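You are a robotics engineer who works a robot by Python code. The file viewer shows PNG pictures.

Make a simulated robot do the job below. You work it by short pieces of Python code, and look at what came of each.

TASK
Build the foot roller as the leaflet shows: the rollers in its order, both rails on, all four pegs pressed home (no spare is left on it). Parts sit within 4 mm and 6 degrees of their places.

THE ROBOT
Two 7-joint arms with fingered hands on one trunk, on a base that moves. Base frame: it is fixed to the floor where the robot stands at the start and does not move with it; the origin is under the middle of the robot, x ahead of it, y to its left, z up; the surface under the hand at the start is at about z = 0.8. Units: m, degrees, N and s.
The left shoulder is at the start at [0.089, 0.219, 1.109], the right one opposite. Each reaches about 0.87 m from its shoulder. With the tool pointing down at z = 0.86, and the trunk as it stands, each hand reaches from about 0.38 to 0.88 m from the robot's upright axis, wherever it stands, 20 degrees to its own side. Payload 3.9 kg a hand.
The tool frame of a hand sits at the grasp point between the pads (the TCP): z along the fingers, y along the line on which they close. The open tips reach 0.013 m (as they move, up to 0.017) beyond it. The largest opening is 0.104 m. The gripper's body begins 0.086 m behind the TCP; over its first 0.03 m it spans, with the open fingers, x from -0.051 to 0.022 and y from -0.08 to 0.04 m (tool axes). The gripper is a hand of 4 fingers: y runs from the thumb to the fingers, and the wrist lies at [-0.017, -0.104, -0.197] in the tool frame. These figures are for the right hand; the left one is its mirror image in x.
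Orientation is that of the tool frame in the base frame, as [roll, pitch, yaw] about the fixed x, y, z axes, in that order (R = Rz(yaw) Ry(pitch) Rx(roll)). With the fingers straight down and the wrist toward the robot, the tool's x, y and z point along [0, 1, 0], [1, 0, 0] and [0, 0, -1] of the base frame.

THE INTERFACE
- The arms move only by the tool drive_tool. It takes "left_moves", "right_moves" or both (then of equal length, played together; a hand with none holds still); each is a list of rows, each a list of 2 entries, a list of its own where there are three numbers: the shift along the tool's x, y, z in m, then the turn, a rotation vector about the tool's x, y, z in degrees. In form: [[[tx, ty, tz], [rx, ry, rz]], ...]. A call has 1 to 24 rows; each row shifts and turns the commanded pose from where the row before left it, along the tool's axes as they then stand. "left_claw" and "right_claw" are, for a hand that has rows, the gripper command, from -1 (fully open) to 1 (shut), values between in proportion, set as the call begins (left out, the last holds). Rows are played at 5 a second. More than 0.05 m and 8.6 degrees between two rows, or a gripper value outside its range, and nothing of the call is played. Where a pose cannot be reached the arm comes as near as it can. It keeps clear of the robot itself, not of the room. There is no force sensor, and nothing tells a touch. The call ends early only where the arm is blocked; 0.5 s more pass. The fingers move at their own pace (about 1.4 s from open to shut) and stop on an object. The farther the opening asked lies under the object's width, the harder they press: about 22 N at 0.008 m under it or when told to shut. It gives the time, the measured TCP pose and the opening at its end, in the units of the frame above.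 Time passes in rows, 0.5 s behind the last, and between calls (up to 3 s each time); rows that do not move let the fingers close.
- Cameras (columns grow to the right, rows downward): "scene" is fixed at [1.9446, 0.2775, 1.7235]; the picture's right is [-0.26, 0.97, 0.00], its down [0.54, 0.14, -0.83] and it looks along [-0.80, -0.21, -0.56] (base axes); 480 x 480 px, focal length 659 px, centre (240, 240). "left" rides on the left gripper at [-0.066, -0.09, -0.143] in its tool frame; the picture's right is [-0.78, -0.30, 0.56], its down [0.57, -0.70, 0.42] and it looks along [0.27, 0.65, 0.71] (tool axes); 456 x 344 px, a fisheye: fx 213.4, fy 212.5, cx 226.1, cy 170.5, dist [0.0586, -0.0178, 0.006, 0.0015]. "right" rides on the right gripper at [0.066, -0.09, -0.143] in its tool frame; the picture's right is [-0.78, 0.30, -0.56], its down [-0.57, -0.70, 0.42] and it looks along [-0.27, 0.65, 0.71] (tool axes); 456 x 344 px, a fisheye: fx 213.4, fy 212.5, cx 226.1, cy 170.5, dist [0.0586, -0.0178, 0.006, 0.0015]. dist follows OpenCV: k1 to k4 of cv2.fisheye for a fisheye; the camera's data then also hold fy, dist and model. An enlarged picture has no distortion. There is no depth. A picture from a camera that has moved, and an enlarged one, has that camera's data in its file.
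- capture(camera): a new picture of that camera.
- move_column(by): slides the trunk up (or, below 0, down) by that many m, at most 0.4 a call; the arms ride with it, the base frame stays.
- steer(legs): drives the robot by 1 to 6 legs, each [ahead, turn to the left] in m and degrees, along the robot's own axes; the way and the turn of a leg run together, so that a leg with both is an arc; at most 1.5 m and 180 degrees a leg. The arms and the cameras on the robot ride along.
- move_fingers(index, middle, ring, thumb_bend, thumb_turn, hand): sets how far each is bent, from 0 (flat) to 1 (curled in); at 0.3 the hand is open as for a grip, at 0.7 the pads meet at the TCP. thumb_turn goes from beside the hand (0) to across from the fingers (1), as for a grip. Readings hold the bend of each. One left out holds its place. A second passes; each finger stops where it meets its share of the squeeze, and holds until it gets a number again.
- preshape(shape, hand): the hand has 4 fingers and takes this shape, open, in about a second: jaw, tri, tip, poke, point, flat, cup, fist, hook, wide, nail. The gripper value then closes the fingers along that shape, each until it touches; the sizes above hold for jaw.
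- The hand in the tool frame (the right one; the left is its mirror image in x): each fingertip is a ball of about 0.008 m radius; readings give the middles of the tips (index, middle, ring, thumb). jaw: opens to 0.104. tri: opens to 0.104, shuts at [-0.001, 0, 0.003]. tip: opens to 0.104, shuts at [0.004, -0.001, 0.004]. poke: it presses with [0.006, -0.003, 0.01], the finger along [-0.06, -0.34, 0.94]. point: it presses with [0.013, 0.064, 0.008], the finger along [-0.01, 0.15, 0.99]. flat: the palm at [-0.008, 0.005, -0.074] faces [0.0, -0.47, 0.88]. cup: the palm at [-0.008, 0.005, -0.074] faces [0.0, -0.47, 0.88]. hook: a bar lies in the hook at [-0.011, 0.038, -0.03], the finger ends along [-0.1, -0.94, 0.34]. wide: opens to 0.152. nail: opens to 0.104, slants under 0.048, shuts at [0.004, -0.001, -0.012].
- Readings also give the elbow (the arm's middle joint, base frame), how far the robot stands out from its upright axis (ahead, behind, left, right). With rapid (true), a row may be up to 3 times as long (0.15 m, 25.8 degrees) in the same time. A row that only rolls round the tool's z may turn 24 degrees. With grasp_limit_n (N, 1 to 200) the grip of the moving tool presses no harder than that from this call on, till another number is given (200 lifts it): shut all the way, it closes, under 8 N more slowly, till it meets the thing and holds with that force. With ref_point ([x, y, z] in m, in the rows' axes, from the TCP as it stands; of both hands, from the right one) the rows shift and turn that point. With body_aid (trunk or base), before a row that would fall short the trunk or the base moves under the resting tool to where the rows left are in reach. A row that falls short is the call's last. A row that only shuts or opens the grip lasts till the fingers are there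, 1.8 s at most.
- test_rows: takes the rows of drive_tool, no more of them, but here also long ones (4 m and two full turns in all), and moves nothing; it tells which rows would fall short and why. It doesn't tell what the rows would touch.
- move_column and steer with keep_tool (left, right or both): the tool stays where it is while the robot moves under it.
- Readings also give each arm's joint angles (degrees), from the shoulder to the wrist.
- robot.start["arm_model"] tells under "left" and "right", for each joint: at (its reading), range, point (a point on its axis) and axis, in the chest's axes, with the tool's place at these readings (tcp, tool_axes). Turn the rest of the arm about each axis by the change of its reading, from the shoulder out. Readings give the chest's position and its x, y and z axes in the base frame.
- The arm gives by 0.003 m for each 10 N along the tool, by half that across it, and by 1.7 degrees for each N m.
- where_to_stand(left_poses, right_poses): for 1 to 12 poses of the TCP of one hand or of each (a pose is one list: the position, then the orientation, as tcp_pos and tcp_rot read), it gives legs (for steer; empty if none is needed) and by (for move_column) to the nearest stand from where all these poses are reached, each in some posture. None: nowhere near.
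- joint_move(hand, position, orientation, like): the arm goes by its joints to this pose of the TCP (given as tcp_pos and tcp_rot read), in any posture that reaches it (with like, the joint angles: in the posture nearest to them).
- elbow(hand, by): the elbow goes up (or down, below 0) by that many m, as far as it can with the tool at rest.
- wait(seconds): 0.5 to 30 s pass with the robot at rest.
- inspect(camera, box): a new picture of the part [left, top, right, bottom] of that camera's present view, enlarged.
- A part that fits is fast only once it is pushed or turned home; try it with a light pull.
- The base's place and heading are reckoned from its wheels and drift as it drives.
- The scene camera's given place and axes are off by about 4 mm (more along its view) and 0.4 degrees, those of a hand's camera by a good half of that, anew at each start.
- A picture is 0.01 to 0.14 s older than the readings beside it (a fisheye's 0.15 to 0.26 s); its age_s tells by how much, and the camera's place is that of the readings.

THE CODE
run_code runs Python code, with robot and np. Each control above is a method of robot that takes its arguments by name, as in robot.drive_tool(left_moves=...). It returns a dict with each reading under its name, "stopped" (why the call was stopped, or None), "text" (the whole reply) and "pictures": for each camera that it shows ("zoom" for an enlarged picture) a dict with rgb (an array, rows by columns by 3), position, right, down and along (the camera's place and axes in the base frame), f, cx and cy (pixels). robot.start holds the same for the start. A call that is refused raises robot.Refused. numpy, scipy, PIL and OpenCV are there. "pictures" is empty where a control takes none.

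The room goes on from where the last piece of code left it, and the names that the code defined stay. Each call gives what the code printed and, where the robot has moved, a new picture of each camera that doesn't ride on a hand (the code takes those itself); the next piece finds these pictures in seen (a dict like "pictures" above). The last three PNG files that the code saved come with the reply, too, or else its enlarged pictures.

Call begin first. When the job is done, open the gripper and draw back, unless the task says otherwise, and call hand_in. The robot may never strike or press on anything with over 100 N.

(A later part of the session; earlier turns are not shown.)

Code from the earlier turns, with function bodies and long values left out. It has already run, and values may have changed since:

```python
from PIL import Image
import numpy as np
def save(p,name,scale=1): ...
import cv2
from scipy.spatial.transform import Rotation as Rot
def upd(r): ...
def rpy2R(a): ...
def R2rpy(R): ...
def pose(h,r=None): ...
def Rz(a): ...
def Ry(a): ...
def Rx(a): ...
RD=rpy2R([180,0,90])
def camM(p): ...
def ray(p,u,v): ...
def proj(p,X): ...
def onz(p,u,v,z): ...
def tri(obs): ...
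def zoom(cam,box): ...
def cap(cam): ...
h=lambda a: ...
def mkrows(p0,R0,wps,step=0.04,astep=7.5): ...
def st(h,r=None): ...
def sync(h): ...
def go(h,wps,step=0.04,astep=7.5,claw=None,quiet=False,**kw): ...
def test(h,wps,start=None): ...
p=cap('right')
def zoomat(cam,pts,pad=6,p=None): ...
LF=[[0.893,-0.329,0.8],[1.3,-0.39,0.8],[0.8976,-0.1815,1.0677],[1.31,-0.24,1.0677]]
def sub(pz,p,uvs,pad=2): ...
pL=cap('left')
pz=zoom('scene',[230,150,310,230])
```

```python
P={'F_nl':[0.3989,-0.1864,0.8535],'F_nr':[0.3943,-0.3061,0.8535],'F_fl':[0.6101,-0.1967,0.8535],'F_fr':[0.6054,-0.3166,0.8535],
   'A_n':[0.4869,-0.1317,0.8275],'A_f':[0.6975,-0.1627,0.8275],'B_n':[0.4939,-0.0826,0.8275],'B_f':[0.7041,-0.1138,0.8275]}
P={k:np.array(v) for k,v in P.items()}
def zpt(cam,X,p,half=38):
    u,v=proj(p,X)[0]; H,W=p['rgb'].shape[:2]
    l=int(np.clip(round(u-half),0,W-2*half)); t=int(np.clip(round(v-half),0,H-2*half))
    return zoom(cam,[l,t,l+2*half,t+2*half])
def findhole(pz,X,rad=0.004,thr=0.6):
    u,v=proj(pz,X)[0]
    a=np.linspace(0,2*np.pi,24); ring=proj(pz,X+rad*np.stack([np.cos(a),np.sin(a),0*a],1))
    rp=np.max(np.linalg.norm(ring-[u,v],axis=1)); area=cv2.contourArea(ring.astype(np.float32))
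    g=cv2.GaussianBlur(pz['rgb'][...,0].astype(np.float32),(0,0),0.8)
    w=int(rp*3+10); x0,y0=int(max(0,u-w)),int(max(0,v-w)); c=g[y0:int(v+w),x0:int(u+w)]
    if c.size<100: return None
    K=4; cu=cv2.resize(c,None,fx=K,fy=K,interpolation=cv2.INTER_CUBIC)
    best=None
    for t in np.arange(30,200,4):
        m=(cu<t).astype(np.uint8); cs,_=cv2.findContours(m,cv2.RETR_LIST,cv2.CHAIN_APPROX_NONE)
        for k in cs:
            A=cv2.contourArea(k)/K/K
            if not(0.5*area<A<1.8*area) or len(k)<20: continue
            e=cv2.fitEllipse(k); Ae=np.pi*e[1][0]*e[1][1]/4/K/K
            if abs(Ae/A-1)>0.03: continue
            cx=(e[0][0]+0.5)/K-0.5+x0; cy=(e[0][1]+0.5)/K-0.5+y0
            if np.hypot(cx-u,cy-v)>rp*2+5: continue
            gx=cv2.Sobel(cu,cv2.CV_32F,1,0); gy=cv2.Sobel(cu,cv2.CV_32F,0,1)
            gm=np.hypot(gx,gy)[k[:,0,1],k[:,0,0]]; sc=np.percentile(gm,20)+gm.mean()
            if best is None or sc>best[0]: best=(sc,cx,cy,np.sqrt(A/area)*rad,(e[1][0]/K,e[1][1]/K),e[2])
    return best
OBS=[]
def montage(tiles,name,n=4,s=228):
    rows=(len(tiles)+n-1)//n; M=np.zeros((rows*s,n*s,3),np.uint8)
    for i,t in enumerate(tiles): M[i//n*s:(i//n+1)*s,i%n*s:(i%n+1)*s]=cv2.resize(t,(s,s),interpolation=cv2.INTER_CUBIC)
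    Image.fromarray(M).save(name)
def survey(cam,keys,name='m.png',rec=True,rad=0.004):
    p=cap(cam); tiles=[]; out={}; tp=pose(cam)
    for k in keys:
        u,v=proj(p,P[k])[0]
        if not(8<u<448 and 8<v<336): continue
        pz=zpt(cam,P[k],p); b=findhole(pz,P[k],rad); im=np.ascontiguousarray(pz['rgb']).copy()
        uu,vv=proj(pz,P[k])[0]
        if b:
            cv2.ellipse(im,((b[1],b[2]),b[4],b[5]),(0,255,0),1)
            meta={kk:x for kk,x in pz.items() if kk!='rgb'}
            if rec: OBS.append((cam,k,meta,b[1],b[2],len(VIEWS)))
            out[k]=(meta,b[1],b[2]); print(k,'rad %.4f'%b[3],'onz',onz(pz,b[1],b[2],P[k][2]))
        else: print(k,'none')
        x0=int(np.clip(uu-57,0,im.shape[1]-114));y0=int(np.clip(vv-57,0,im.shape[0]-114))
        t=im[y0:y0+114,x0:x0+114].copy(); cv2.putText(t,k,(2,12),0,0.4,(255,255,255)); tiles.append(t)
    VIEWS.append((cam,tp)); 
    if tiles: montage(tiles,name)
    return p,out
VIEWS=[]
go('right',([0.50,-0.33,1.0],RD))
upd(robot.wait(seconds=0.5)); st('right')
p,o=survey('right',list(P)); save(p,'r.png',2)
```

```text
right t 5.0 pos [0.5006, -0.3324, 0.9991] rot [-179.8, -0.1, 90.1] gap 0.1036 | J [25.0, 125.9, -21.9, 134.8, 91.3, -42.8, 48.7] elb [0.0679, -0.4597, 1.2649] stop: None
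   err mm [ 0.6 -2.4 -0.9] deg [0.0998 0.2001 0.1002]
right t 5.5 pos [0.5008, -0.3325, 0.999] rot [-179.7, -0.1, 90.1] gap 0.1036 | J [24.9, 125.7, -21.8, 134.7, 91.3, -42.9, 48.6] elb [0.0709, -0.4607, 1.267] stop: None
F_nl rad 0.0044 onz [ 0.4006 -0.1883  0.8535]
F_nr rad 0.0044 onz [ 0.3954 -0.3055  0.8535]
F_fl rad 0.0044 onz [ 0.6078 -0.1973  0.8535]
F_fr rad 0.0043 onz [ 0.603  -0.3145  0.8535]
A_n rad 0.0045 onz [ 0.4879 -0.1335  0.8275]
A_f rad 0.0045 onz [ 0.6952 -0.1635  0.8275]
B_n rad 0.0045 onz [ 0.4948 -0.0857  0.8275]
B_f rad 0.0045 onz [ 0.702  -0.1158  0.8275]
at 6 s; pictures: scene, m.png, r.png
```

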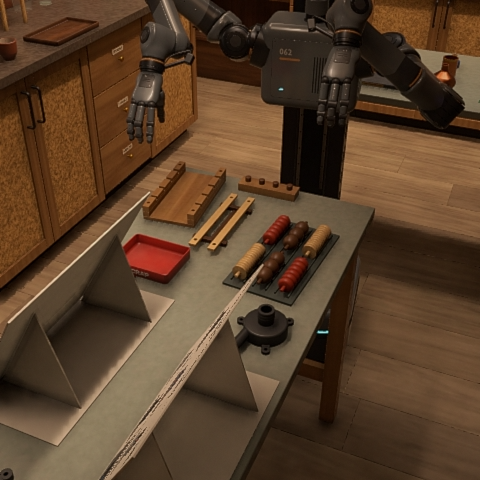

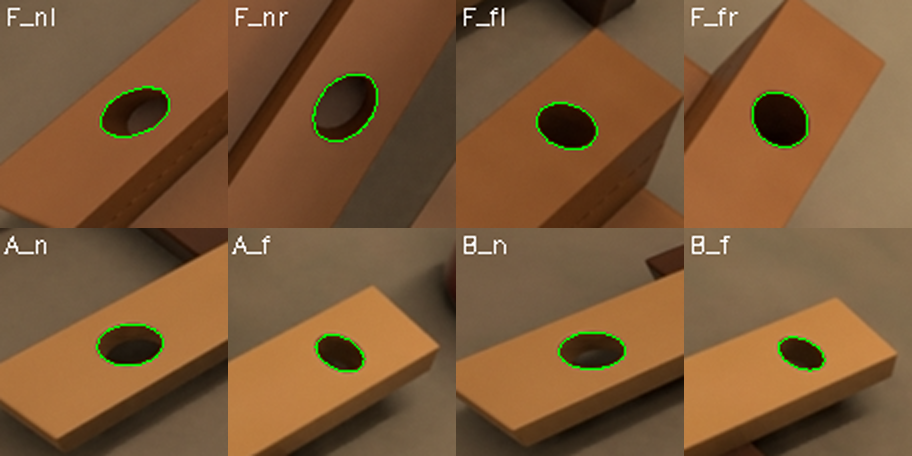

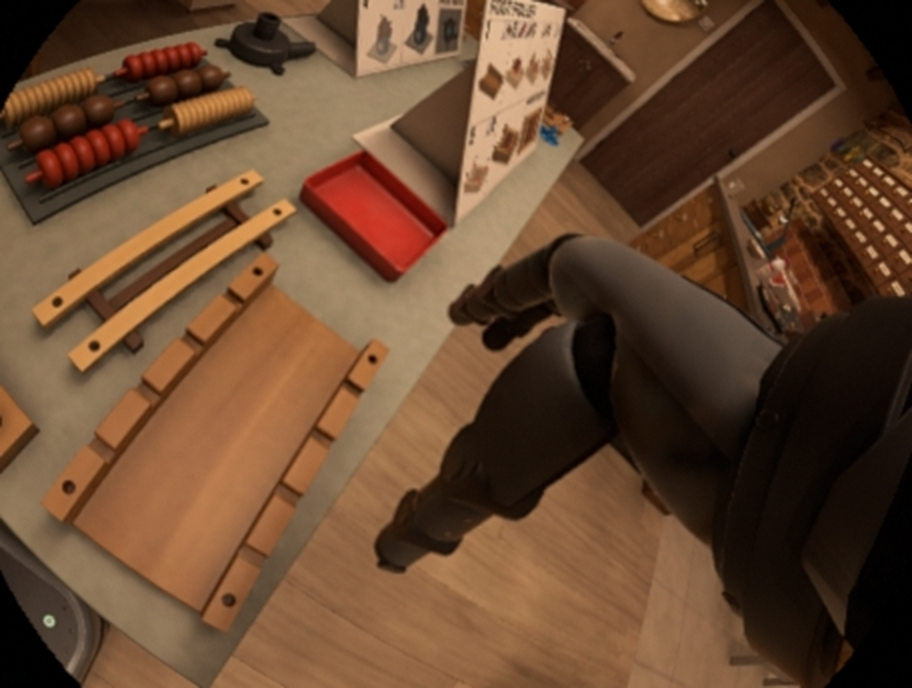

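```python
for p_,R_ in [([0.45,-0.30,0.95],RD),([0.55,-0.33,0.95],Rz(25)@RD),([0.56,-0.24,0.97],Rz(60)@RD),([0.62,-0.18,0.97],Rz(80)@RD),([0.50,-0.27,0.97],Rz(-25)@RD)]:
    r=test('right',(p_,R_))
    if 'every row' not in r['text']: continue
    go('right',(p_,R_)); upd(robot.wait(seconds=0.5)); st('right')
    p,o=survey('right',list(P),name='m%d.png'%len(VIEWS))
save(p,'r.png',2)
```

```text
right hand would fall short: row 1 (row 1: joint 2, 4 at its end (1 is at the shoulder); short by 0.022 m and 0.0 degrees; another posture of the arm reaches the last pose; with body_aid the robot looks for a place from which the rows are in reach)
right fingertips at the last pose, as now bent (base frame): [[0.51, -0.288, 0.947], [0.511, -0.311, 0.946], [0.511, -0.335, 0.95], [0.391, -0.3, 0.949]]
every row is in reach
right fingertips at the last pose, as now bent (base frame): [[0.599, -0.294, 0.947], [0.61, -0.315, 0.946], [0.62, -0.337, 0.95], [0.497, -0.355, 0.949]]
right t 6.8 pos [0.5501, -0.3303, 0.9512] rot [-179.8, -0.3, 115.3] gap 0.1036 | J [25.3, 97.2, -20.7, 119.3, 92.7, -52.8, 10.7] elb [0.1281, -0.5062, 1.1414] stop: None
   err mm [ 0.1 -0.3  1.2] deg [0.1866 0.3085 0.3005]
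right t 7.3 pos [0.5497, -0.3301, 0.9515] rot [-179.9, -0.3, 115.1] gap 0.1036 | J [25.2, 97.4, -20.7, 119.4, 92.6, -52.6, 10.9] elb [0.1304, -0.5052, 1.1414] stop: None
F_nr rad 0.0043 onz [ 0.3954 -0.3037  0.8535]
F_fl rad 0.0044 onz [ 0.6073 -0.1959  0.8535]
F_fr rad 0.0045 onz [ 0.6024 -0.3127  0.8535]
A_n rad 0.0045 onz [ 0.4875 -0.1316  0.8275]
A_f rad 0.0045 onz [ 0.6953 -0.1612  0.8275]
B_n rad 0.0046 onz [ 0.4945 -0.0837  0.8275]
B_f rad 0.0044 onz [ 0.7022 -0.1132  0.8275]
every row is in reach
right fingertips at the last pose, as now bent (base frame): [[0.58, -0.183, 0.967], [0.6, -0.194, 0.966], [0.621, -0.206, 0.97], [0.531, -0.292, 0.969]]
right t 9.1 pos [0.5602, -0.2392, 0.9702] rot [-179.8, -0.1, 149.9] gap 0.1036 | J [42.9, 76.3, -25.0, 110.4, 102.1, -72.3, -19.8] elb [0.2093, -0.4814, 1.08] stop: None
   err mm [0.2 0.8 0.2] deg [-0.123   0.1867 -0.0998]
right t 9.6 pos [0.5601, -0.2395, 0.9701] rot [-179.8, 0.0, 149.8] gap 0.1036 | J [42.9, 76.4, -25.0, 110.4, 102.1, -72.2, -19.8] elb [0.2107, -0.4798, 1.082] stop: None
F_nl rad 0.0043 onz [ 0.3987 -0.1845  0.8535]
F_nr rad 0.0042 onz [ 0.3934 -0.3011  0.8535]
F_fl rad 0.0043 onz [ 0.6058 -0.1932  0.8535]
F_fr rad 0.0044 onz [ 0.6007 -0.3102  0.8535]
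A_n rad 0.0046 onz [ 0.4855 -0.129   0.8275]
A_f rad 0.0045 onz [ 0.6931 -0.1587  0.8275]
B_n rad 0.0046 onz [ 0.4925 -0.0811  0.8275]
B_f rad 0.0046 onz [ 0.7003 -0.1107  0.8275]
every row is in reach
right fingertips at the last pose, as now bent (base frame): [[0.619, -0.12, 0.967], [0.642, -0.123, 0.966], [0.666, -0.127, 0.97], [0.611, -0.239, 0.969]]
right t 10.8 pos [0.6183, -0.1783, 0.9696] rot [179.9, -0.1, 170.2] gap 0.1036 | J [59.7, 56.1, -33.6, 88.0, 102.1, -84.7, -39.8] elb [0.3019, -0.4067, 1.0637] stop: None
   err mm [-1.7  1.7 -0.4] deg [0.1157 0.0813 0.1999]
right t 11.3 pos [0.6198, -0.1811, 0.9697] rot [179.9, 0.0, 169.9] gap 0.1036 | J [59.7, 56.1, -33.6, 87.9, 102.0, -84.6, -39.8] elb [0.3019, -0.4067, 1.0637] stop: None
F_nl rad 0.0042 onz [ 0.4002 -0.1837  0.8535]
F_fl rad 0.0043 onz [ 0.6065 -0.1927  0.8535]
A_n rad 0.0045 onz [ 0.486  -0.1286  0.8275]
A_f none
B_n rad 0.0046 onz [ 0.4929 -0.0807  0.8275]
B_f rad 0.0046 onz [ 0.7003 -0.1106  0.8275]
every row is in reach
right fingertips at the last pose, as now bent (base frame): [[0.559, -0.284, 0.967], [0.55, -0.305, 0.966], [0.54, -0.327, 0.97], [0.446, -0.245, 0.969]]
right t 14.6 pos [0.5013, -0.2703, 0.9704] rot [179.9, 0.1, 65.0] gap 0.1036 | J [37.2, 89.6, -29.6, 140.3, 59.1, -88.8, 86.0] elb [0.1658, -0.4999, 1.1199] stop: None
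   err mm [ 1.3 -0.3  0.4] deg [-0.1329 -0.0484  0.0001]
right t 15.1 pos [0.5012, -0.2702, 0.9706] rot [179.9, 0.1, 65.1] gap 0.1036 | J [37.2, 89.6, -29.6, 140.3, 59.1, -88.7, 85.9] elb [0.1658, -0.4999, 1.1199] stop: None
F_nl rad 0.0043 onz [ 0.402  -0.1862  0.8535]
F_nr rad 0.0043 onz [ 0.3969 -0.3033  0.8535]
F_fl rad 0.0043 onz [ 0.6086 -0.195   0.8535]
F_fr rad 0.0043 onz [ 0.6039 -0.3119  0.8535]
A_n rad 0.0045 onz [ 0.4888 -0.1321  0.8275]
A_f rad 0.0045 onz [ 0.6954 -0.162   0.8275]
B_n rad 0.0045 onz [ 0.4956 -0.0843  0.8275]
B_f rad 0.0045 onz [ 0.7021 -0.1142  0.8275]
at 15 s; pictures: scene, m3.png, m4.png, r.png
```

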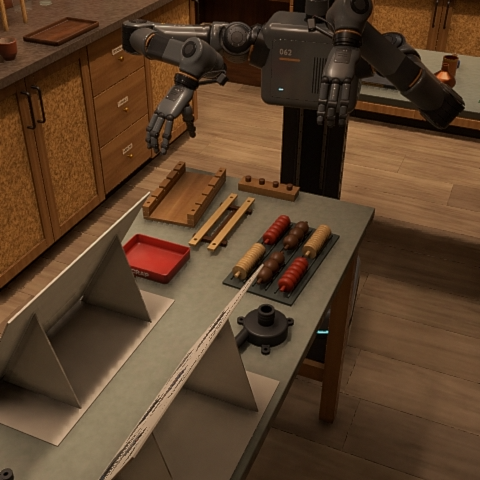

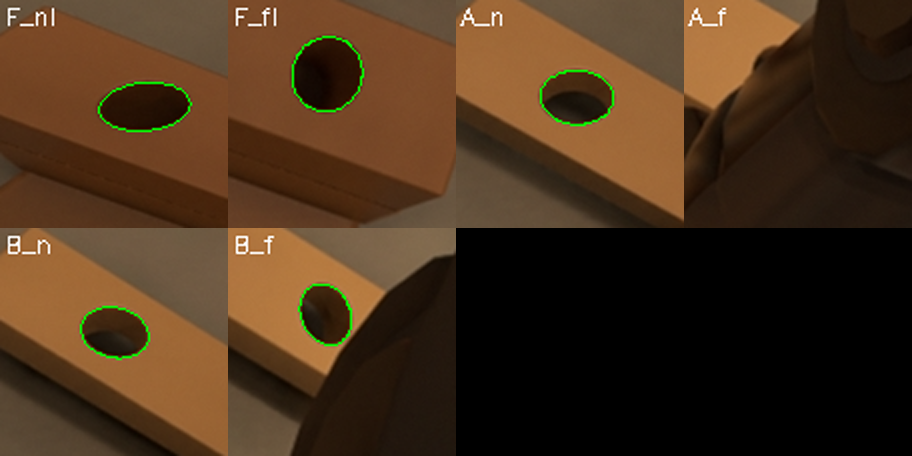

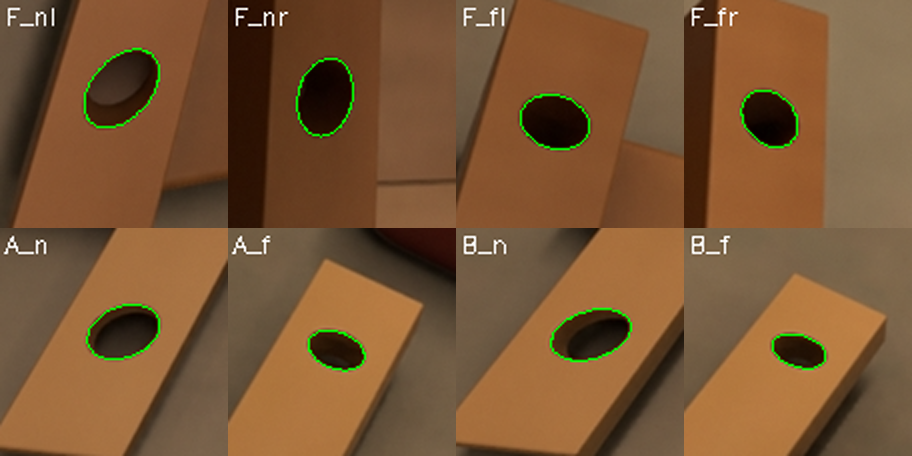

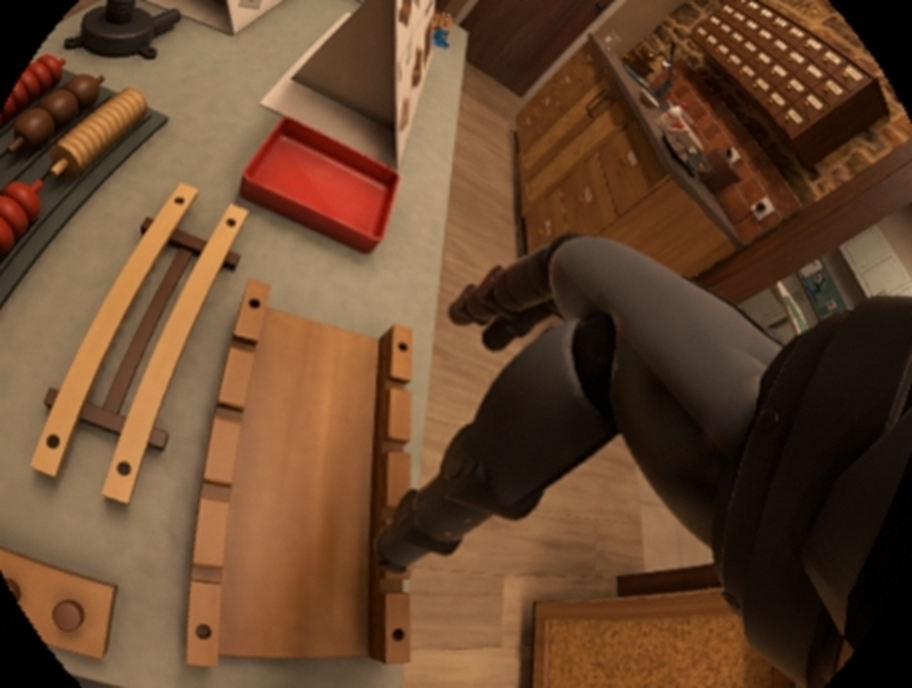

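```python
from scipy.optimize import least_squares
CAL={'right':np.zeros(6),'left':np.zeros(6),'scene':np.zeros(6)}
def corr(p,c):
    q=dict(p); M=camM(p); U,_,Vt=np.linalg.svd(M); M=U@Vt
    q['position']=np.array(p['position'])+M@c[:3]
    M2=M@Rot.from_rotvec(c[3:6],degrees=True).as_matrix()
    q['right'],q['down'],q['along']=M2.T; return q
def wshift(p,d,center):
    q=dict(p); Rr=Rot.from_rotvec(d[3:],degrees=True).as_matrix()
    q['position']=center+Rr@(np.array(p['position'])-center)+d[:3]
    q['right'],q['down'],q['along']=(Rr@camM(p)).T; return q
def BA(verbose=True):
    keys=sorted({o[1] for o in OBS}); nv=len(VIEWS); cams=['right','left']
    def unpack(x):
        cal={c:x[6*i:6*i+6] for i,c in enumerate(cams)}
        pts={k:x[12+3*i:15+3*i] for i,k in enumerate(keys)}
        dv=x[12+3*len(keys):].reshape(nv,6); return cal,pts,dv
    def res(x):
        cal,pts,dv=unpack(x); r=[]
        for cam,k,m,u,v,vi in OBS:
            q=wshift(corr(m,cal[cam]),dv[vi],VIEWS[vi][1][0]); o,d=ray(q,u,v); w=pts[k]-o
            r+=list(np.cross(d,w)/np.linalg.norm(w)/0.0006)
        for c in cams: r+=list(cal[c]/np.array([.002]*3+[.25]*3))
        r+=list((dv/np.array([.0008]*3+[.1]*3)).ravel())
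        for g in ('F_','A_','B_'):
            zs=[pts[k][2] for k in keys if k.startswith(g)]
            r+=[(z-np.mean(zs))/0.0003 for z in zs]
        return np.array(r)
    x0=np.concatenate([np.zeros(12)]+[P[k] for k in keys]+[np.zeros(6*nv)])
    s=least_squares(res,x0,x_scale='jac',loss='soft_l1'); cal,pts,dv=unpack(s.x)
    cov=np.linalg.inv(s.jac.T@s.jac); sd=np.sqrt(np.diag(cov))
    if verbose:
        print('cal',cal,'sd',sd[:12]); 
        for k in keys: print(k,pts[k])
        print('sd pts',sd[12:15]);print(dv*np.array([1000]*3+[1]*3)); print('rms',np.sqrt(np.mean(s.fun[:3*len(OBS)]**2)*1.5))
    return cal,pts,dv
cal,pts,dv=BA()
for a,b in [('F_nl','F_fl'),('F_nr','F_fr'),('A_n','A_f'),('B_n','B_f'),('F_nr','F_nl'),('F_fr','F_fl')]:
    d=pts[b]-pts[a]; print(a,b,np.linalg.norm(d),np.degrees(np.arctan2(d[1],d[0])))
```

```text
cal {'right': array([-0.    ,  0.0047, -0.0014, -0.0069, -0.2111,  0.1223]), 'left': array([-0.,  0., -0., -0.,  0., -0.])} sd [0.0015 0.0017 0.002  0.1629 0.1394 0.1987 0.002  0.002  0.002  0.25   0.25   0.25  ]
A_f [ 0.6967 -0.1612  0.8197]
A_n [ 0.485  -0.1304  0.8197]
B_f [ 0.704  -0.1123  0.8197]
B_n [ 0.4921 -0.0814  0.8197]
F_fl [ 0.6093 -0.1953  0.8436]
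F_fr [ 0.604  -0.316   0.8436]
F_nl [ 0.3956 -0.186   0.8436]
F_nr [ 0.3902 -0.3068  0.8437]
sd pts [0.0021 0.0012 0.0042]
[[-0.0333  0.9584  0.069   0.0323 -0.0313  0.0059]
 [ 0.1511  0.0088 -0.4976 -0.042   0.0494  0.0132]
 [ 0.1668 -0.4034 -0.0971  0.0142 -0.008   0.0004]
 [ 0.0144 -0.0362  0.1986 -0.0082  0.007   0.0494]
 [-0.3147 -0.2362  0.2719  0.0034 -0.0263 -0.069 ]]
rms 0.16388704809814825
F_nl F_fl 0.2139444791861995 -2.5117589182369775
F_nr F_fr 0.21403151440858156 -2.4855106800021503
A_n A_f 0.2139978119927504 -8.283717418402253
B_n B_f 0.21411584657992924 -8.2956498431166
F_nr F_nl 0.1209067335704794 87.46784629780292
F_fr F_fl 0.12080866504408698 87.50909072479843
at 15 s; pictures: none, as the robot has not moved
```

```python
CAL['right']=cal['right'].copy()
for k in pts: P[k]=pts[k].copy()
for p_,R_ in [([0.50,-0.25,0.95],Ry(28)@RD),([0.52,-0.30,1.12],Rz(20)@Ry(20)@RD),([0.58,-0.30,0.93],Rz(20)@Ry(-25)@RD),([0.55,-0.25,0.93],Rz(75)@Ry(-25)@RD),([0.52,-0.2,0.93],Rz(85)@Ry(15)@RD)]:
    r=test('right',(p_,R_))
    if 'every row' not in r['text']: continue
    go('right',(p_,R_),quiet=True); upd(robot.wait(seconds=0.7)); st('right')
    p,o=survey('right',list(P),name='m%d.png'%len(VIEWS))
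cal,pts,dv=BA()
```

```text
every row is in reach
right fingertips at the last pose, as now bent (base frame): [[0.551, -0.238, 0.92], [0.552, -0.261, 0.919], [0.554, -0.285, 0.922], [0.447, -0.25, 0.978]]
right t 17.2 pos [0.5007, -0.2506, 0.9512] rot [-152.2, -0.2, 89.9] gap 0.1036 | J [50.9, 76.5, -35.2, 119.2, 86.4, -96.8, 51.5] elb [0.2295, -0.4765, 1.0889] stop: None
F_nl rad 0.0045 onz [ 0.3986 -0.1839  0.8436]
F_nr rad 0.0040 onz [ 0.3935 -0.3042  0.8437]
F_fl rad 0.0045 onz [ 0.6117 -0.1928  0.8436]
F_fr none
A_n rad 0.0047 onz [ 0.4876 -0.1284  0.8197]
A_f rad 0.0047 onz [ 0.6989 -0.1586  0.8197]
B_n rad 0.0047 onz [ 0.4947 -0.0797  0.8197]
B_f rad 0.0045 onz [ 0.7059 -0.1098  0.8197]
every row is in reach
right fingertips at the last pose, as now bent (base frame): [[0.568, -0.27, 1.097], [0.576, -0.292, 1.096], [0.586, -0.314, 1.1], [0.467, -0.319, 1.14]]
right t 19.3 pos [0.5221, -0.2992, 1.1211] rot [-160.0, -0.2, 109.9] gap 0.1036 | J [67.9, 79.2, -28.9, 103.8, 97.6, -105.6, 22.6] elb [0.2375, -0.4659, 1.1516] stop: None
F_nl rad 0.0045 onz [ 0.3994 -0.1851  0.8436]
F_nr rad 0.0045 onz [ 0.3942 -0.3061  0.8437]
F_fl rad 0.0044 onz [ 0.6138 -0.1941  0.8436]
F_fr rad 0.0045 onz [ 0.6087 -0.3154  0.8436]
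A_n rad 0.0046 onz [ 0.489  -0.1294  0.8197]
A_f rad 0.0046 onz [ 0.7014 -0.1599  0.8197]
B_n rad 0.0046 onz [ 0.4961 -0.0802  0.8197]
B_f rad 0.0047 onz [ 0.7085 -0.1109  0.8197]
every row is in reach
right fingertips at the last pose, as now bent (base frame): [[0.628, -0.27, 0.953], [0.637, -0.291, 0.952], [0.644, -0.314, 0.956], [0.53, -0.318, 0.904]]
right t 21.6 pos [0.582, -0.302, 0.9314] rot [155.1, 0.2, 110.2] gap 0.1037 | J [1.5, 96.0, -16.9, 124.6, 40.6, -18.0, 50.8] elb [0.0996, -0.5114, 1.1203] stop: None
F_fl rad 0.0044 onz [ 0.6158 -0.1901  0.8436]
F_fr rad 0.0043 onz [ 0.6107 -0.3128  0.8436]
A_f rad 0.0046 onz [ 0.7048 -0.1556  0.8197]
B_f rad 0.0046 onz [ 0.712  -0.1059  0.8197]
every row is in reach
right fingertips at the last pose, as now bent (base frame): [[0.553, -0.194, 0.953], [0.576, -0.199, 0.952], [0.599, -0.206, 0.956], [0.537, -0.302, 0.904]]
right t 24.5 pos [0.5513, -0.249, 0.9297] rot [154.9, 0.1, 164.7] gap 0.1037 | J [30.8, 80.3, -24.1, 99.4, 137.9, -61.0, -64.3] elb [0.1773, -0.4949, 1.0787] stop: None
F_nl rad 0.0043 onz [ 0.394  -0.177   0.8436]
F_fl rad 0.0044 onz [ 0.6121 -0.1865  0.8436]
F_fr rad 0.0043 onz [ 0.6062 -0.31    0.8436]
A_n rad 0.0045 onz [ 0.4853 -0.1207  0.8197]
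A_f none
B_n rad 0.0044 onz [ 0.4927 -0.0708  0.8197]
B_f none
every row is in reach
right fingertips at the last pose, as now bent (base frame): [[0.513, -0.143, 0.912], [0.536, -0.144, 0.911], [0.56, -0.145, 0.915], [0.515, -0.258, 0.945]]
right t 26.9 pos [0.5202, -0.1997, 0.9291] rot [-165.0, -0.1, 175.0] gap 0.1037 | J [57.5, 72.6, -44.1, 112.9, 103.2, -81.5, -33.4] elb [0.2508, -0.4598, 1.098] stop: None
F_nl rad 0.0045 onz [ 0.3952 -0.1827  0.8436]
F_nr rad 0.0044 onz [ 0.3902 -0.3034  0.8437]
F_fl none
F_fr rad 0.0043 onz [ 0.6043 -0.3125  0.8436]
A_n rad 0.0047 onz [ 0.4846 -0.1265  0.8197]
A_f none
B_n rad 0.0047 onz [ 0.4918 -0.0773  0.8197]
B_f none
cal {'right': array([ 0.002 ,  0.0033, -0.0034,  0.0474, -0.3103,  0.0169]), 'left': array([ 0.,  0., -0., -0., -0.,  0.])} sd [0.0009 0.0008 0.0011 0.1099 0.0946 0.131  0.002  0.002  0.002  0.25   0.25   0.25  ]
A_f [ 0.6971 -0.1604  0.8222]
A_n [ 0.4848 -0.13    0.8221]
B_f [ 0.7043 -0.1112  0.8221]
B_n [ 0.4919 -0.0807  0.8221]
F_fl [ 0.6096 -0.1948  0.846 ]
F_fr [ 0.6047 -0.3158  0.846 ]
F_nl [ 0.3953 -0.186   0.8462]
F_nr [ 0.3903 -0.3071  0.8461]
sd pts [0.0011 0.0009 0.0014]
[[-0.1731  0.9762  0.176   0.0377 -0.0363  0.0084]
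 [ 0.1078 -0.068  -0.5174 -0.0299  0.0394  0.0169]
 [ 0.0899 -0.5451 -0.0456  0.0393 -0.0133  0.003 ]
 [ 0.0995  0.0571  0.2454  0.0092  0.0065  0.0487]
 [-0.4994  0.1394  0.2973  0.0123 -0.0237 -0.0698]
 [ 0.3966 -0.777   0.5847 -0.0237  0.0086  0.009 ]
 [-0.3169  0.8115 -0.6167  0.0203  0.009   0.0278]
 [ 0.4348 -0.4793  0.1769 -0.0056  0.0072 -0.0344]
 [ 0.4443 -0.3276 -0.3326 -0.0173 -0.0354  0.0391]
 [-0.7153  0.473  -0.0545 -0.0275  0.0192 -0.0476]]
rms 0.18726889811974803
at 27 s; pictures: scene, m7.png, m8.png, m9.png
```

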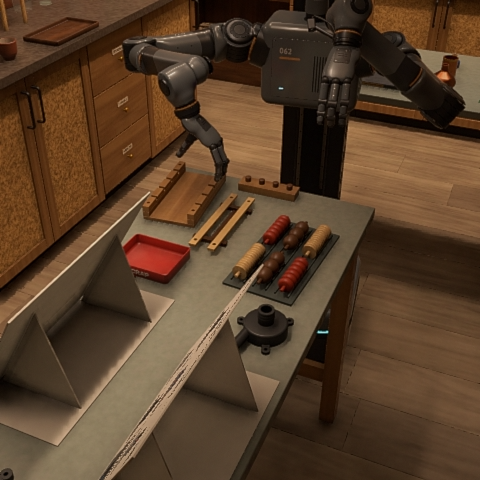

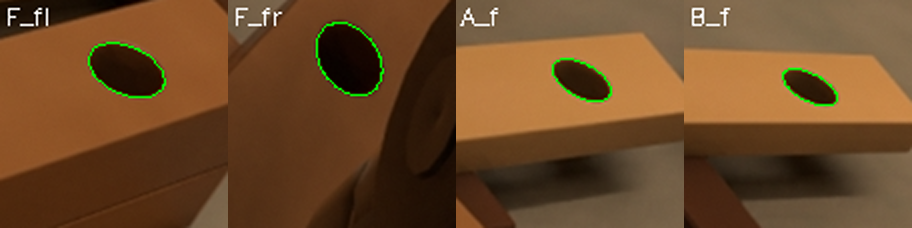

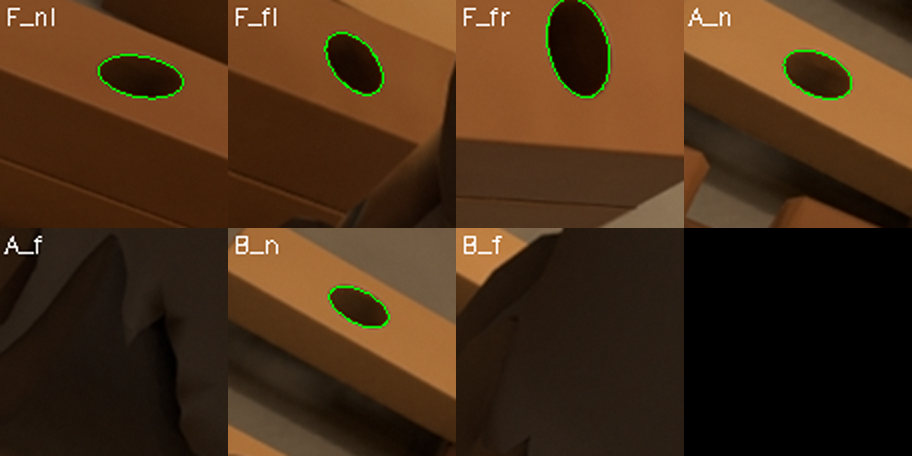

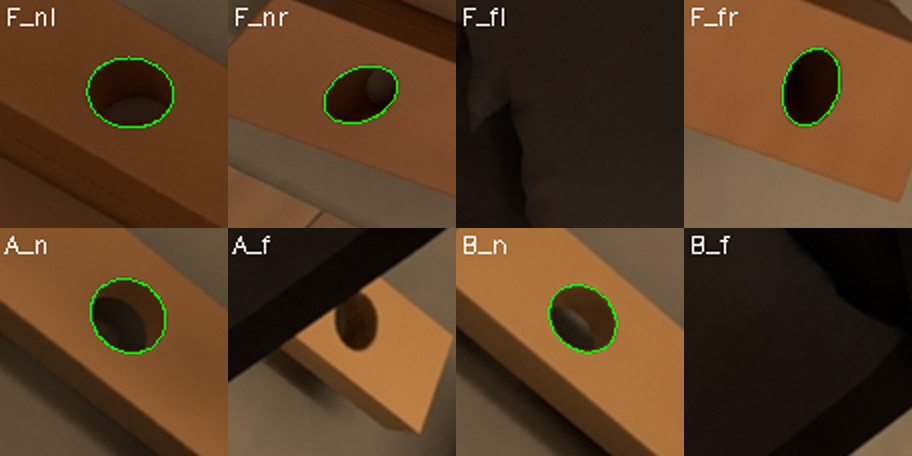

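```python
import inspect as _i
def BA(verbose=True,sp=.0005,sr=.04):
    keys=sorted({o[1] for o in OBS}); nv=len(VIEWS); cams=['right','left']
    def unpack(x):
        cal={c:x[6*i:6*i+6] for i,c in enumerate(cams)}
        pts={k:x[12+3*i:15+3*i] for i,k in enumerate(keys)}
        dv=x[12+3*len(keys):].reshape(nv,6); return cal,pts,dv
    def res(x):
        cal,pts,dv=unpack(x); r=[]
        for cam,k,m,u,v,vi in OBS:
            q=wshift(corr(m,cal[cam]),dv[vi],VIEWS[vi][1][0]); o,d=ray(q,u,v); w=pts[k]-o
            r+=list(np.cross(d,w)/np.linalg.norm(w)/0.0003)
        for c in cams: r+=list(cal[c]/np.array([.003]*3+[.3]*3))
        r+=list((dv/np.array([sp]*3+[sr]*3)).ravel())
        for g in ('F_','A_','B_'):
            zs=[pts[k][2] for k in keys if k.startswith(g)]
            r+=[(z-np.mean(zs))/0.0002 for z in zs]
        return np.array(r)
    x0=np.concatenate([CAL['right'],CAL['left']]+[P[k] for k in keys]+[np.zeros(6*nv)])
    s=least_squares(res,x0,x_scale='jac',loss='soft_l1',f_scale=2,max_nfev=30); cal,pts,dv=unpack(s.x)
    cov=np.linalg.inv(s.jac.T@s.jac); sd=np.sqrt(np.diag(cov))
    if verbose:
        print('cal',cal,'sd',sd[:12]); 
        for k in keys: print(k,pts[k])
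        print('sd pts',sd[12:15]);print('dv rms',np.sqrt((dv**2).mean(0))*np.array([1000]*3+[1]*3)); print('rms',np.sqrt(np.mean(s.fun[:3*len(OBS)]**2)*1.5))
    return cal,pts,dv
cal,pts,dv=BA()
CAL['right']=cal['right'].copy()
for k in pts: P[k]=pts[k].copy()
def setframe():
    global FC,FA,FR
    FC=np.mean([P[k] for k in ('F_nl','F_nr','F_fl','F_fr')],0)
    d=P['F_fl']+P['F_fr']-P['F_nl']-P['F_nr']; FA=np.degrees(np.arctan2(d[1],d[0])); FR=Rz(FA)
setframe(); print(FC,FA)
def F(x,y,z=0): return FC+FR@np.array([x,y,z])
def Finv(X): return (np.array(X)-FC)@FR
def capc(cam): return corr(cap(cam),CAL[cam])
def zc(cam,pts,pad=4,p=None): return corr(zoomat(cam,pts,pad=pad,p=p),CAL[cam])
def rect(p,O,ex,ey,xr,yr,ppm=4000,grid=0.01):
    # picture on the plane O+x*ex+y*ey, x to the right, y up
    xs=np.arange(xr[0],xr[1],1/ppm); ys=np.arange(yr[1],yr[0],-1/ppm)
    X,Y=np.meshgrid(xs,ys); W=O+X[...,None]*ex+Y[...,None]*ey
    uv=proj(p,W.reshape(-1,3)).reshape(*X.shape,2).astype(np.float32)
    im=cv2.remap(np.ascontiguousarray(p['rgb']),uv[...,0],uv[...,1],cv2.INTER_CUBIC)
    im=np.clip((im/255.)**0.75*255,0,255).astype(np.uint8)
    if grid:
        for x in np.arange(np.ceil(xr[0]/grid-1e-6)*grid,xr[1],grid):
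            u=int(round((x-xr[0])*ppm)); cv2.line(im,(u,0),(u,7),(0,255,255),1); cv2.putText(im,'%d'%round(x*1000),(u-10,18),0,0.33,(255,255,255))
            for y in np.arange(np.ceil(yr[0]/grid-1e-6)*grid,yr[1],grid):
                v=int(round((yr[1]-y)*ppm)); cv2.circle(im,(u,v),1,(0,255,255),-1)
        for y in np.arange(np.ceil(yr[0]/grid-1e-6)*grid,yr[1],grid):
            v=int(round((yr[1]-y)*ppm)); cv2.putText(im,'%d'%round(y*1000),(0,v+3),0,0.33,(255,255,255))
    return im
def sv(im,name): Image.fromarray(im).save(name)
go('right',([0.56,-0.33,0.99],Rz(15)@RD),quiet=True); upd(robot.wait(seconds=0.7))
p,o=survey('right',list(P),name='m.png'); p=corr(p,CAL['right'])
ims=[]
for yy in (0.0605,-0.0605):
    row=[]
    for xr in ((-0.13,0),(0,0.13)):
        q=zc('right',[F(xr[0],yy-0.015),F(xr[1],yy+0.015),F(xr[0],yy+0.015),F(xr[1],yy-0.015)],p=p)
        row.append(rect(q,FC,FR[:,0],FR[:,1],xr,(yy-0.025,yy+0.025),ppm=5000))
    ims.append(np.hstack(row))
sv(np.vstack([i[:250,:1300] for i in ims]),'a.png'); save(p,'r.png',2)
```

```text
cal {'right': array([ 0.0024,  0.0034, -0.0038,  0.0637, -0.3293,  0.0178]), 'left': array([-0.,  0., -0., -0., -0.,  0.])} sd [0.0005 0.0004 0.0007 0.0607 0.0494 0.0771 0.003  0.003  0.003  0.3    0.3    0.3   ]
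A_f [ 0.6974 -0.1603  0.8222]
A_n [ 0.4847 -0.1299  0.8222]
B_f [ 0.7046 -0.1111  0.8221]
B_n [ 0.4918 -0.0806  0.8222]
F_fl [ 0.6098 -0.1948  0.8461]
F_fr [ 0.6048 -0.3161  0.8461]
F_nl [ 0.3951 -0.186   0.8463]
F_nr [ 0.3901 -0.3073  0.8462]
sd pts [0.0006 0.0005 0.0008]
dv rms [0.434  0.5252 0.3516 0.0182 0.0168 0.0342]
rms 0.38224544605986865
[ 0.4999 -0.2511  0.8462] -2.3370778201325653
F_nr rad 0.0042 onz [ 0.3964 -0.3048  0.8462]
F_fl rad 0.0044 onz [ 0.6136 -0.1943  0.8461]
F_fr rad 0.0043 onz [ 0.6087 -0.3141  0.8461]
A_n rad 0.0045 onz [ 0.4902 -0.1303  0.8222]
A_f rad 0.0045 onz [ 0.7007 -0.1604  0.8222]
B_n rad 0.0045 onz [ 0.4973 -0.0818  0.8222]
B_f rad 0.0045 onz [ 0.7077 -0.1116  0.8221]
at 30 s; pictures: scene, m.png, a.png, r.png
```

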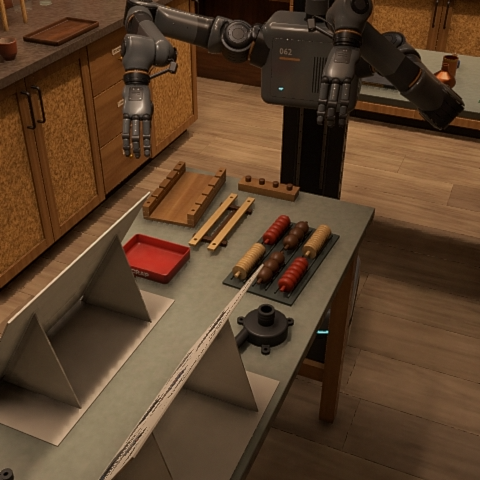

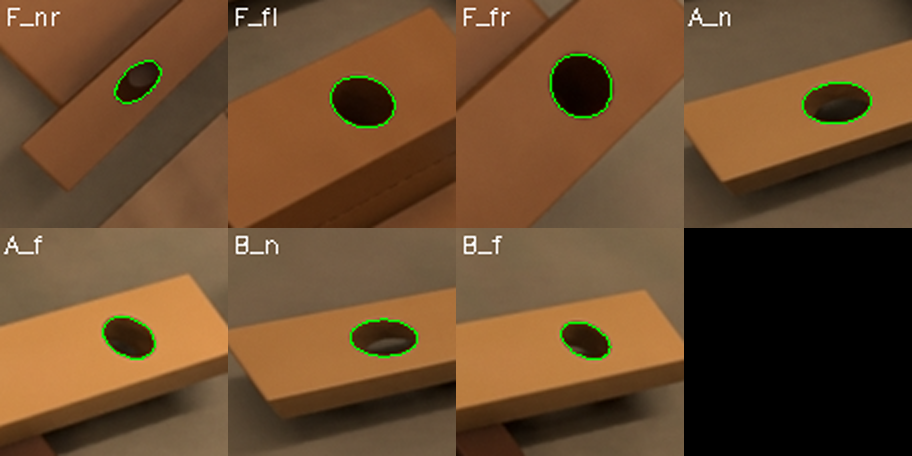

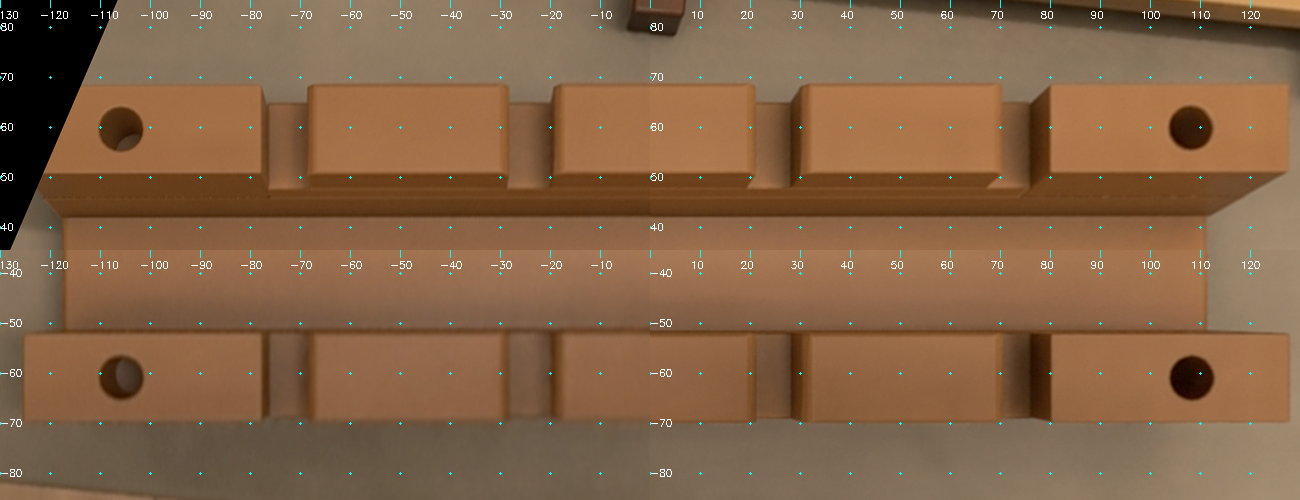

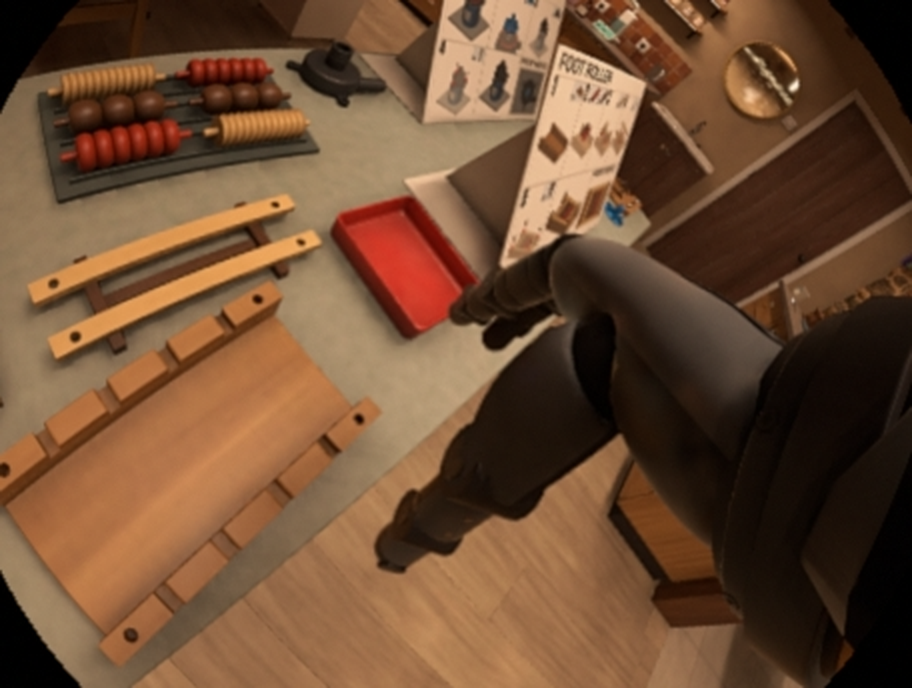

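```python
p,o=survey('left',list(P),name='m.png')
test('left',([0.52,0.33,1.08],Rz(-20)@RD))
go('left',([0.52,0.33,1.08],Rz(-20)@RD))
for p_,R_ in [([0.69,0.0,1.0],Rz(78)@RD),([0.66,-0.02,0.98],Rz(78)@RD),([0.60,0.03,0.82],Rz(78)@RD),([0.74,-0.02,0.82],Rz(78)@RD),([0.61,0.13,0.82],Rz(78)@RD)]:
    test('right',[(p_[:2]+[0.98],R_),(p_,R_)])
```

```text
F_fl rad 0.0042 onz [ 0.6057 -0.1887  0.8461]
A_n rad 0.0046 onz [ 0.4823 -0.124   0.8222]
A_f rad 0.0045 onz [ 0.6928 -0.1551  0.8222]
B_n rad 0.0046 onz [ 0.4896 -0.0752  0.8222]
B_f rad 0.0045 onz [ 0.7002 -0.1064  0.8221]
every row is in reach
left fingertips at the last pose, as now bent (base frame): [[0.572, 0.298, 1.078], [0.58, 0.319, 1.077], [0.589, 0.342, 1.081], [0.464, 0.35, 1.08]]
left t 31.7 pos [0.5199, 0.3285, 1.0816] rot [179.7, 0.2, 70.0] gap 0.1037 | J [27.9, 74.5, 9.5, 119.4, 84.1, -92.5, 18.3] elb [0.1757, 0.4948, 1.054] stop: None
   err mm [-0.1 -1.5  1.6] deg [-0.2905 -0.2135  0.0005]
every row is in reach
right fingertips at the last pose, as now bent (base frame): [[0.691, 0.06, 0.998], [0.714, 0.056, 0.997], [0.738, 0.051, 1.0], [0.678, -0.059, 0.999]]
every row is in reach
right fingertips at the last pose, as now bent (base frame): [[0.661, 0.04, 0.978], [0.684, 0.036, 0.977], [0.707, 0.031, 0.981], [0.648, -0.079, 0.979]]
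every row is in reach
right fingertips at the last pose, as now bent (base frame): [[0.601, 0.09, 0.818], [0.624, 0.087, 0.817], [0.647, 0.082, 0.821], [0.588, -0.029, 0.82]]
right hand would fall short: row 1, 2 (row 1: the arm is stretched; short by 0.011 m and 2.0 degrees; no clear posture reaches the last pose from here; it does with the base 0.1 m ahead and 0.0 to the left; it does with the tool turned by [16.0, -25.0, 0.0] degrees about the base axes; with body_aid the robot looks for a place from which the rows are in reach)
right fingertips at the last pose, as now bent (base frame): [[0.741, 0.04, 0.817], [0.764, 0.036, 0.816], [0.787, 0.031, 0.82], [0.728, -0.079, 0.819]]
every row is in reach
right fingertips at the last pose, as now bent (base frame): [[0.611, 0.19, 0.818], [0.634, 0.187, 0.817], [0.657, 0.182, 0.821], [0.598, 0.071, 0.82]]
at 32 s; pictures: scene, m.png
```

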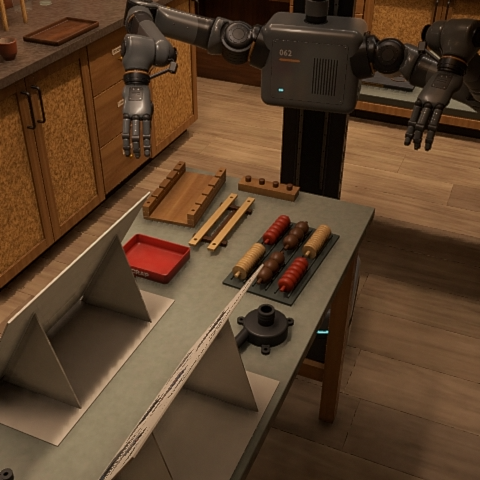

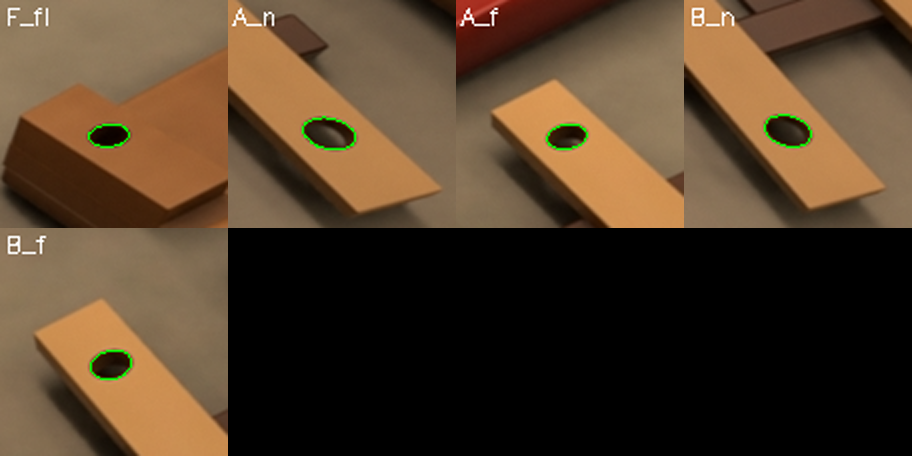

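```python
save(zoom('scene',[180,220,230,270]),'a.png',2)
go('right',[([0.62,-0.15,1.0],Rz(60)@RD),([0.69,0.03,0.98],Rz(78)@RD)]); upd(robot.wait(seconds=0.7))
p,o=survey('right',['A_n','A_f','B_n','B_f','F_fl','F_nl'],name='m.png'); p=corr(p,CAL['right'])
TA=-11.0; TR=Rz(TA); TO=np.array([0.68,0.05,0.8235])
T=lambda x,y,z=0: TO+TR@np.array([x,y,z])
q1=zc('right',[T(-0.16,-0.09),T(-0.16,0.09),T(0.0,-0.09),T(0.0,0.09)],p=p)
q2=zc('right',[T(0.16,-0.09),T(0.16,0.09),T(0.0,-0.09),T(0.0,0.09)],p=p)
sv(np.hstack([rect(q1,TO,TR[:,0],TR[:,1],(-0.17,0),(-0.1,0.1)),rect(q2,TO,TR[:,0],TR[:,1],(0,0.17),(-0.1,0.1))]),'b.png'); save(p,'r.png',2)
```

```text
right t 34.6 pos [0.6902, 0.0294, 0.9798] rot [179.8, -0.2, 167.9] gap 0.1037 | J [82.9, 25.5, -49.5, 56.1, 94.8, -75.2, -35.0] elb [0.3786, -0.2415, 1.1148] stop: None
   err mm [ 0.2 -0.6 -0.2] deg [ 0.2373  0.1538 -0.1003]
at 35 s; pictures: scene, a.png, b.png, r.png
```

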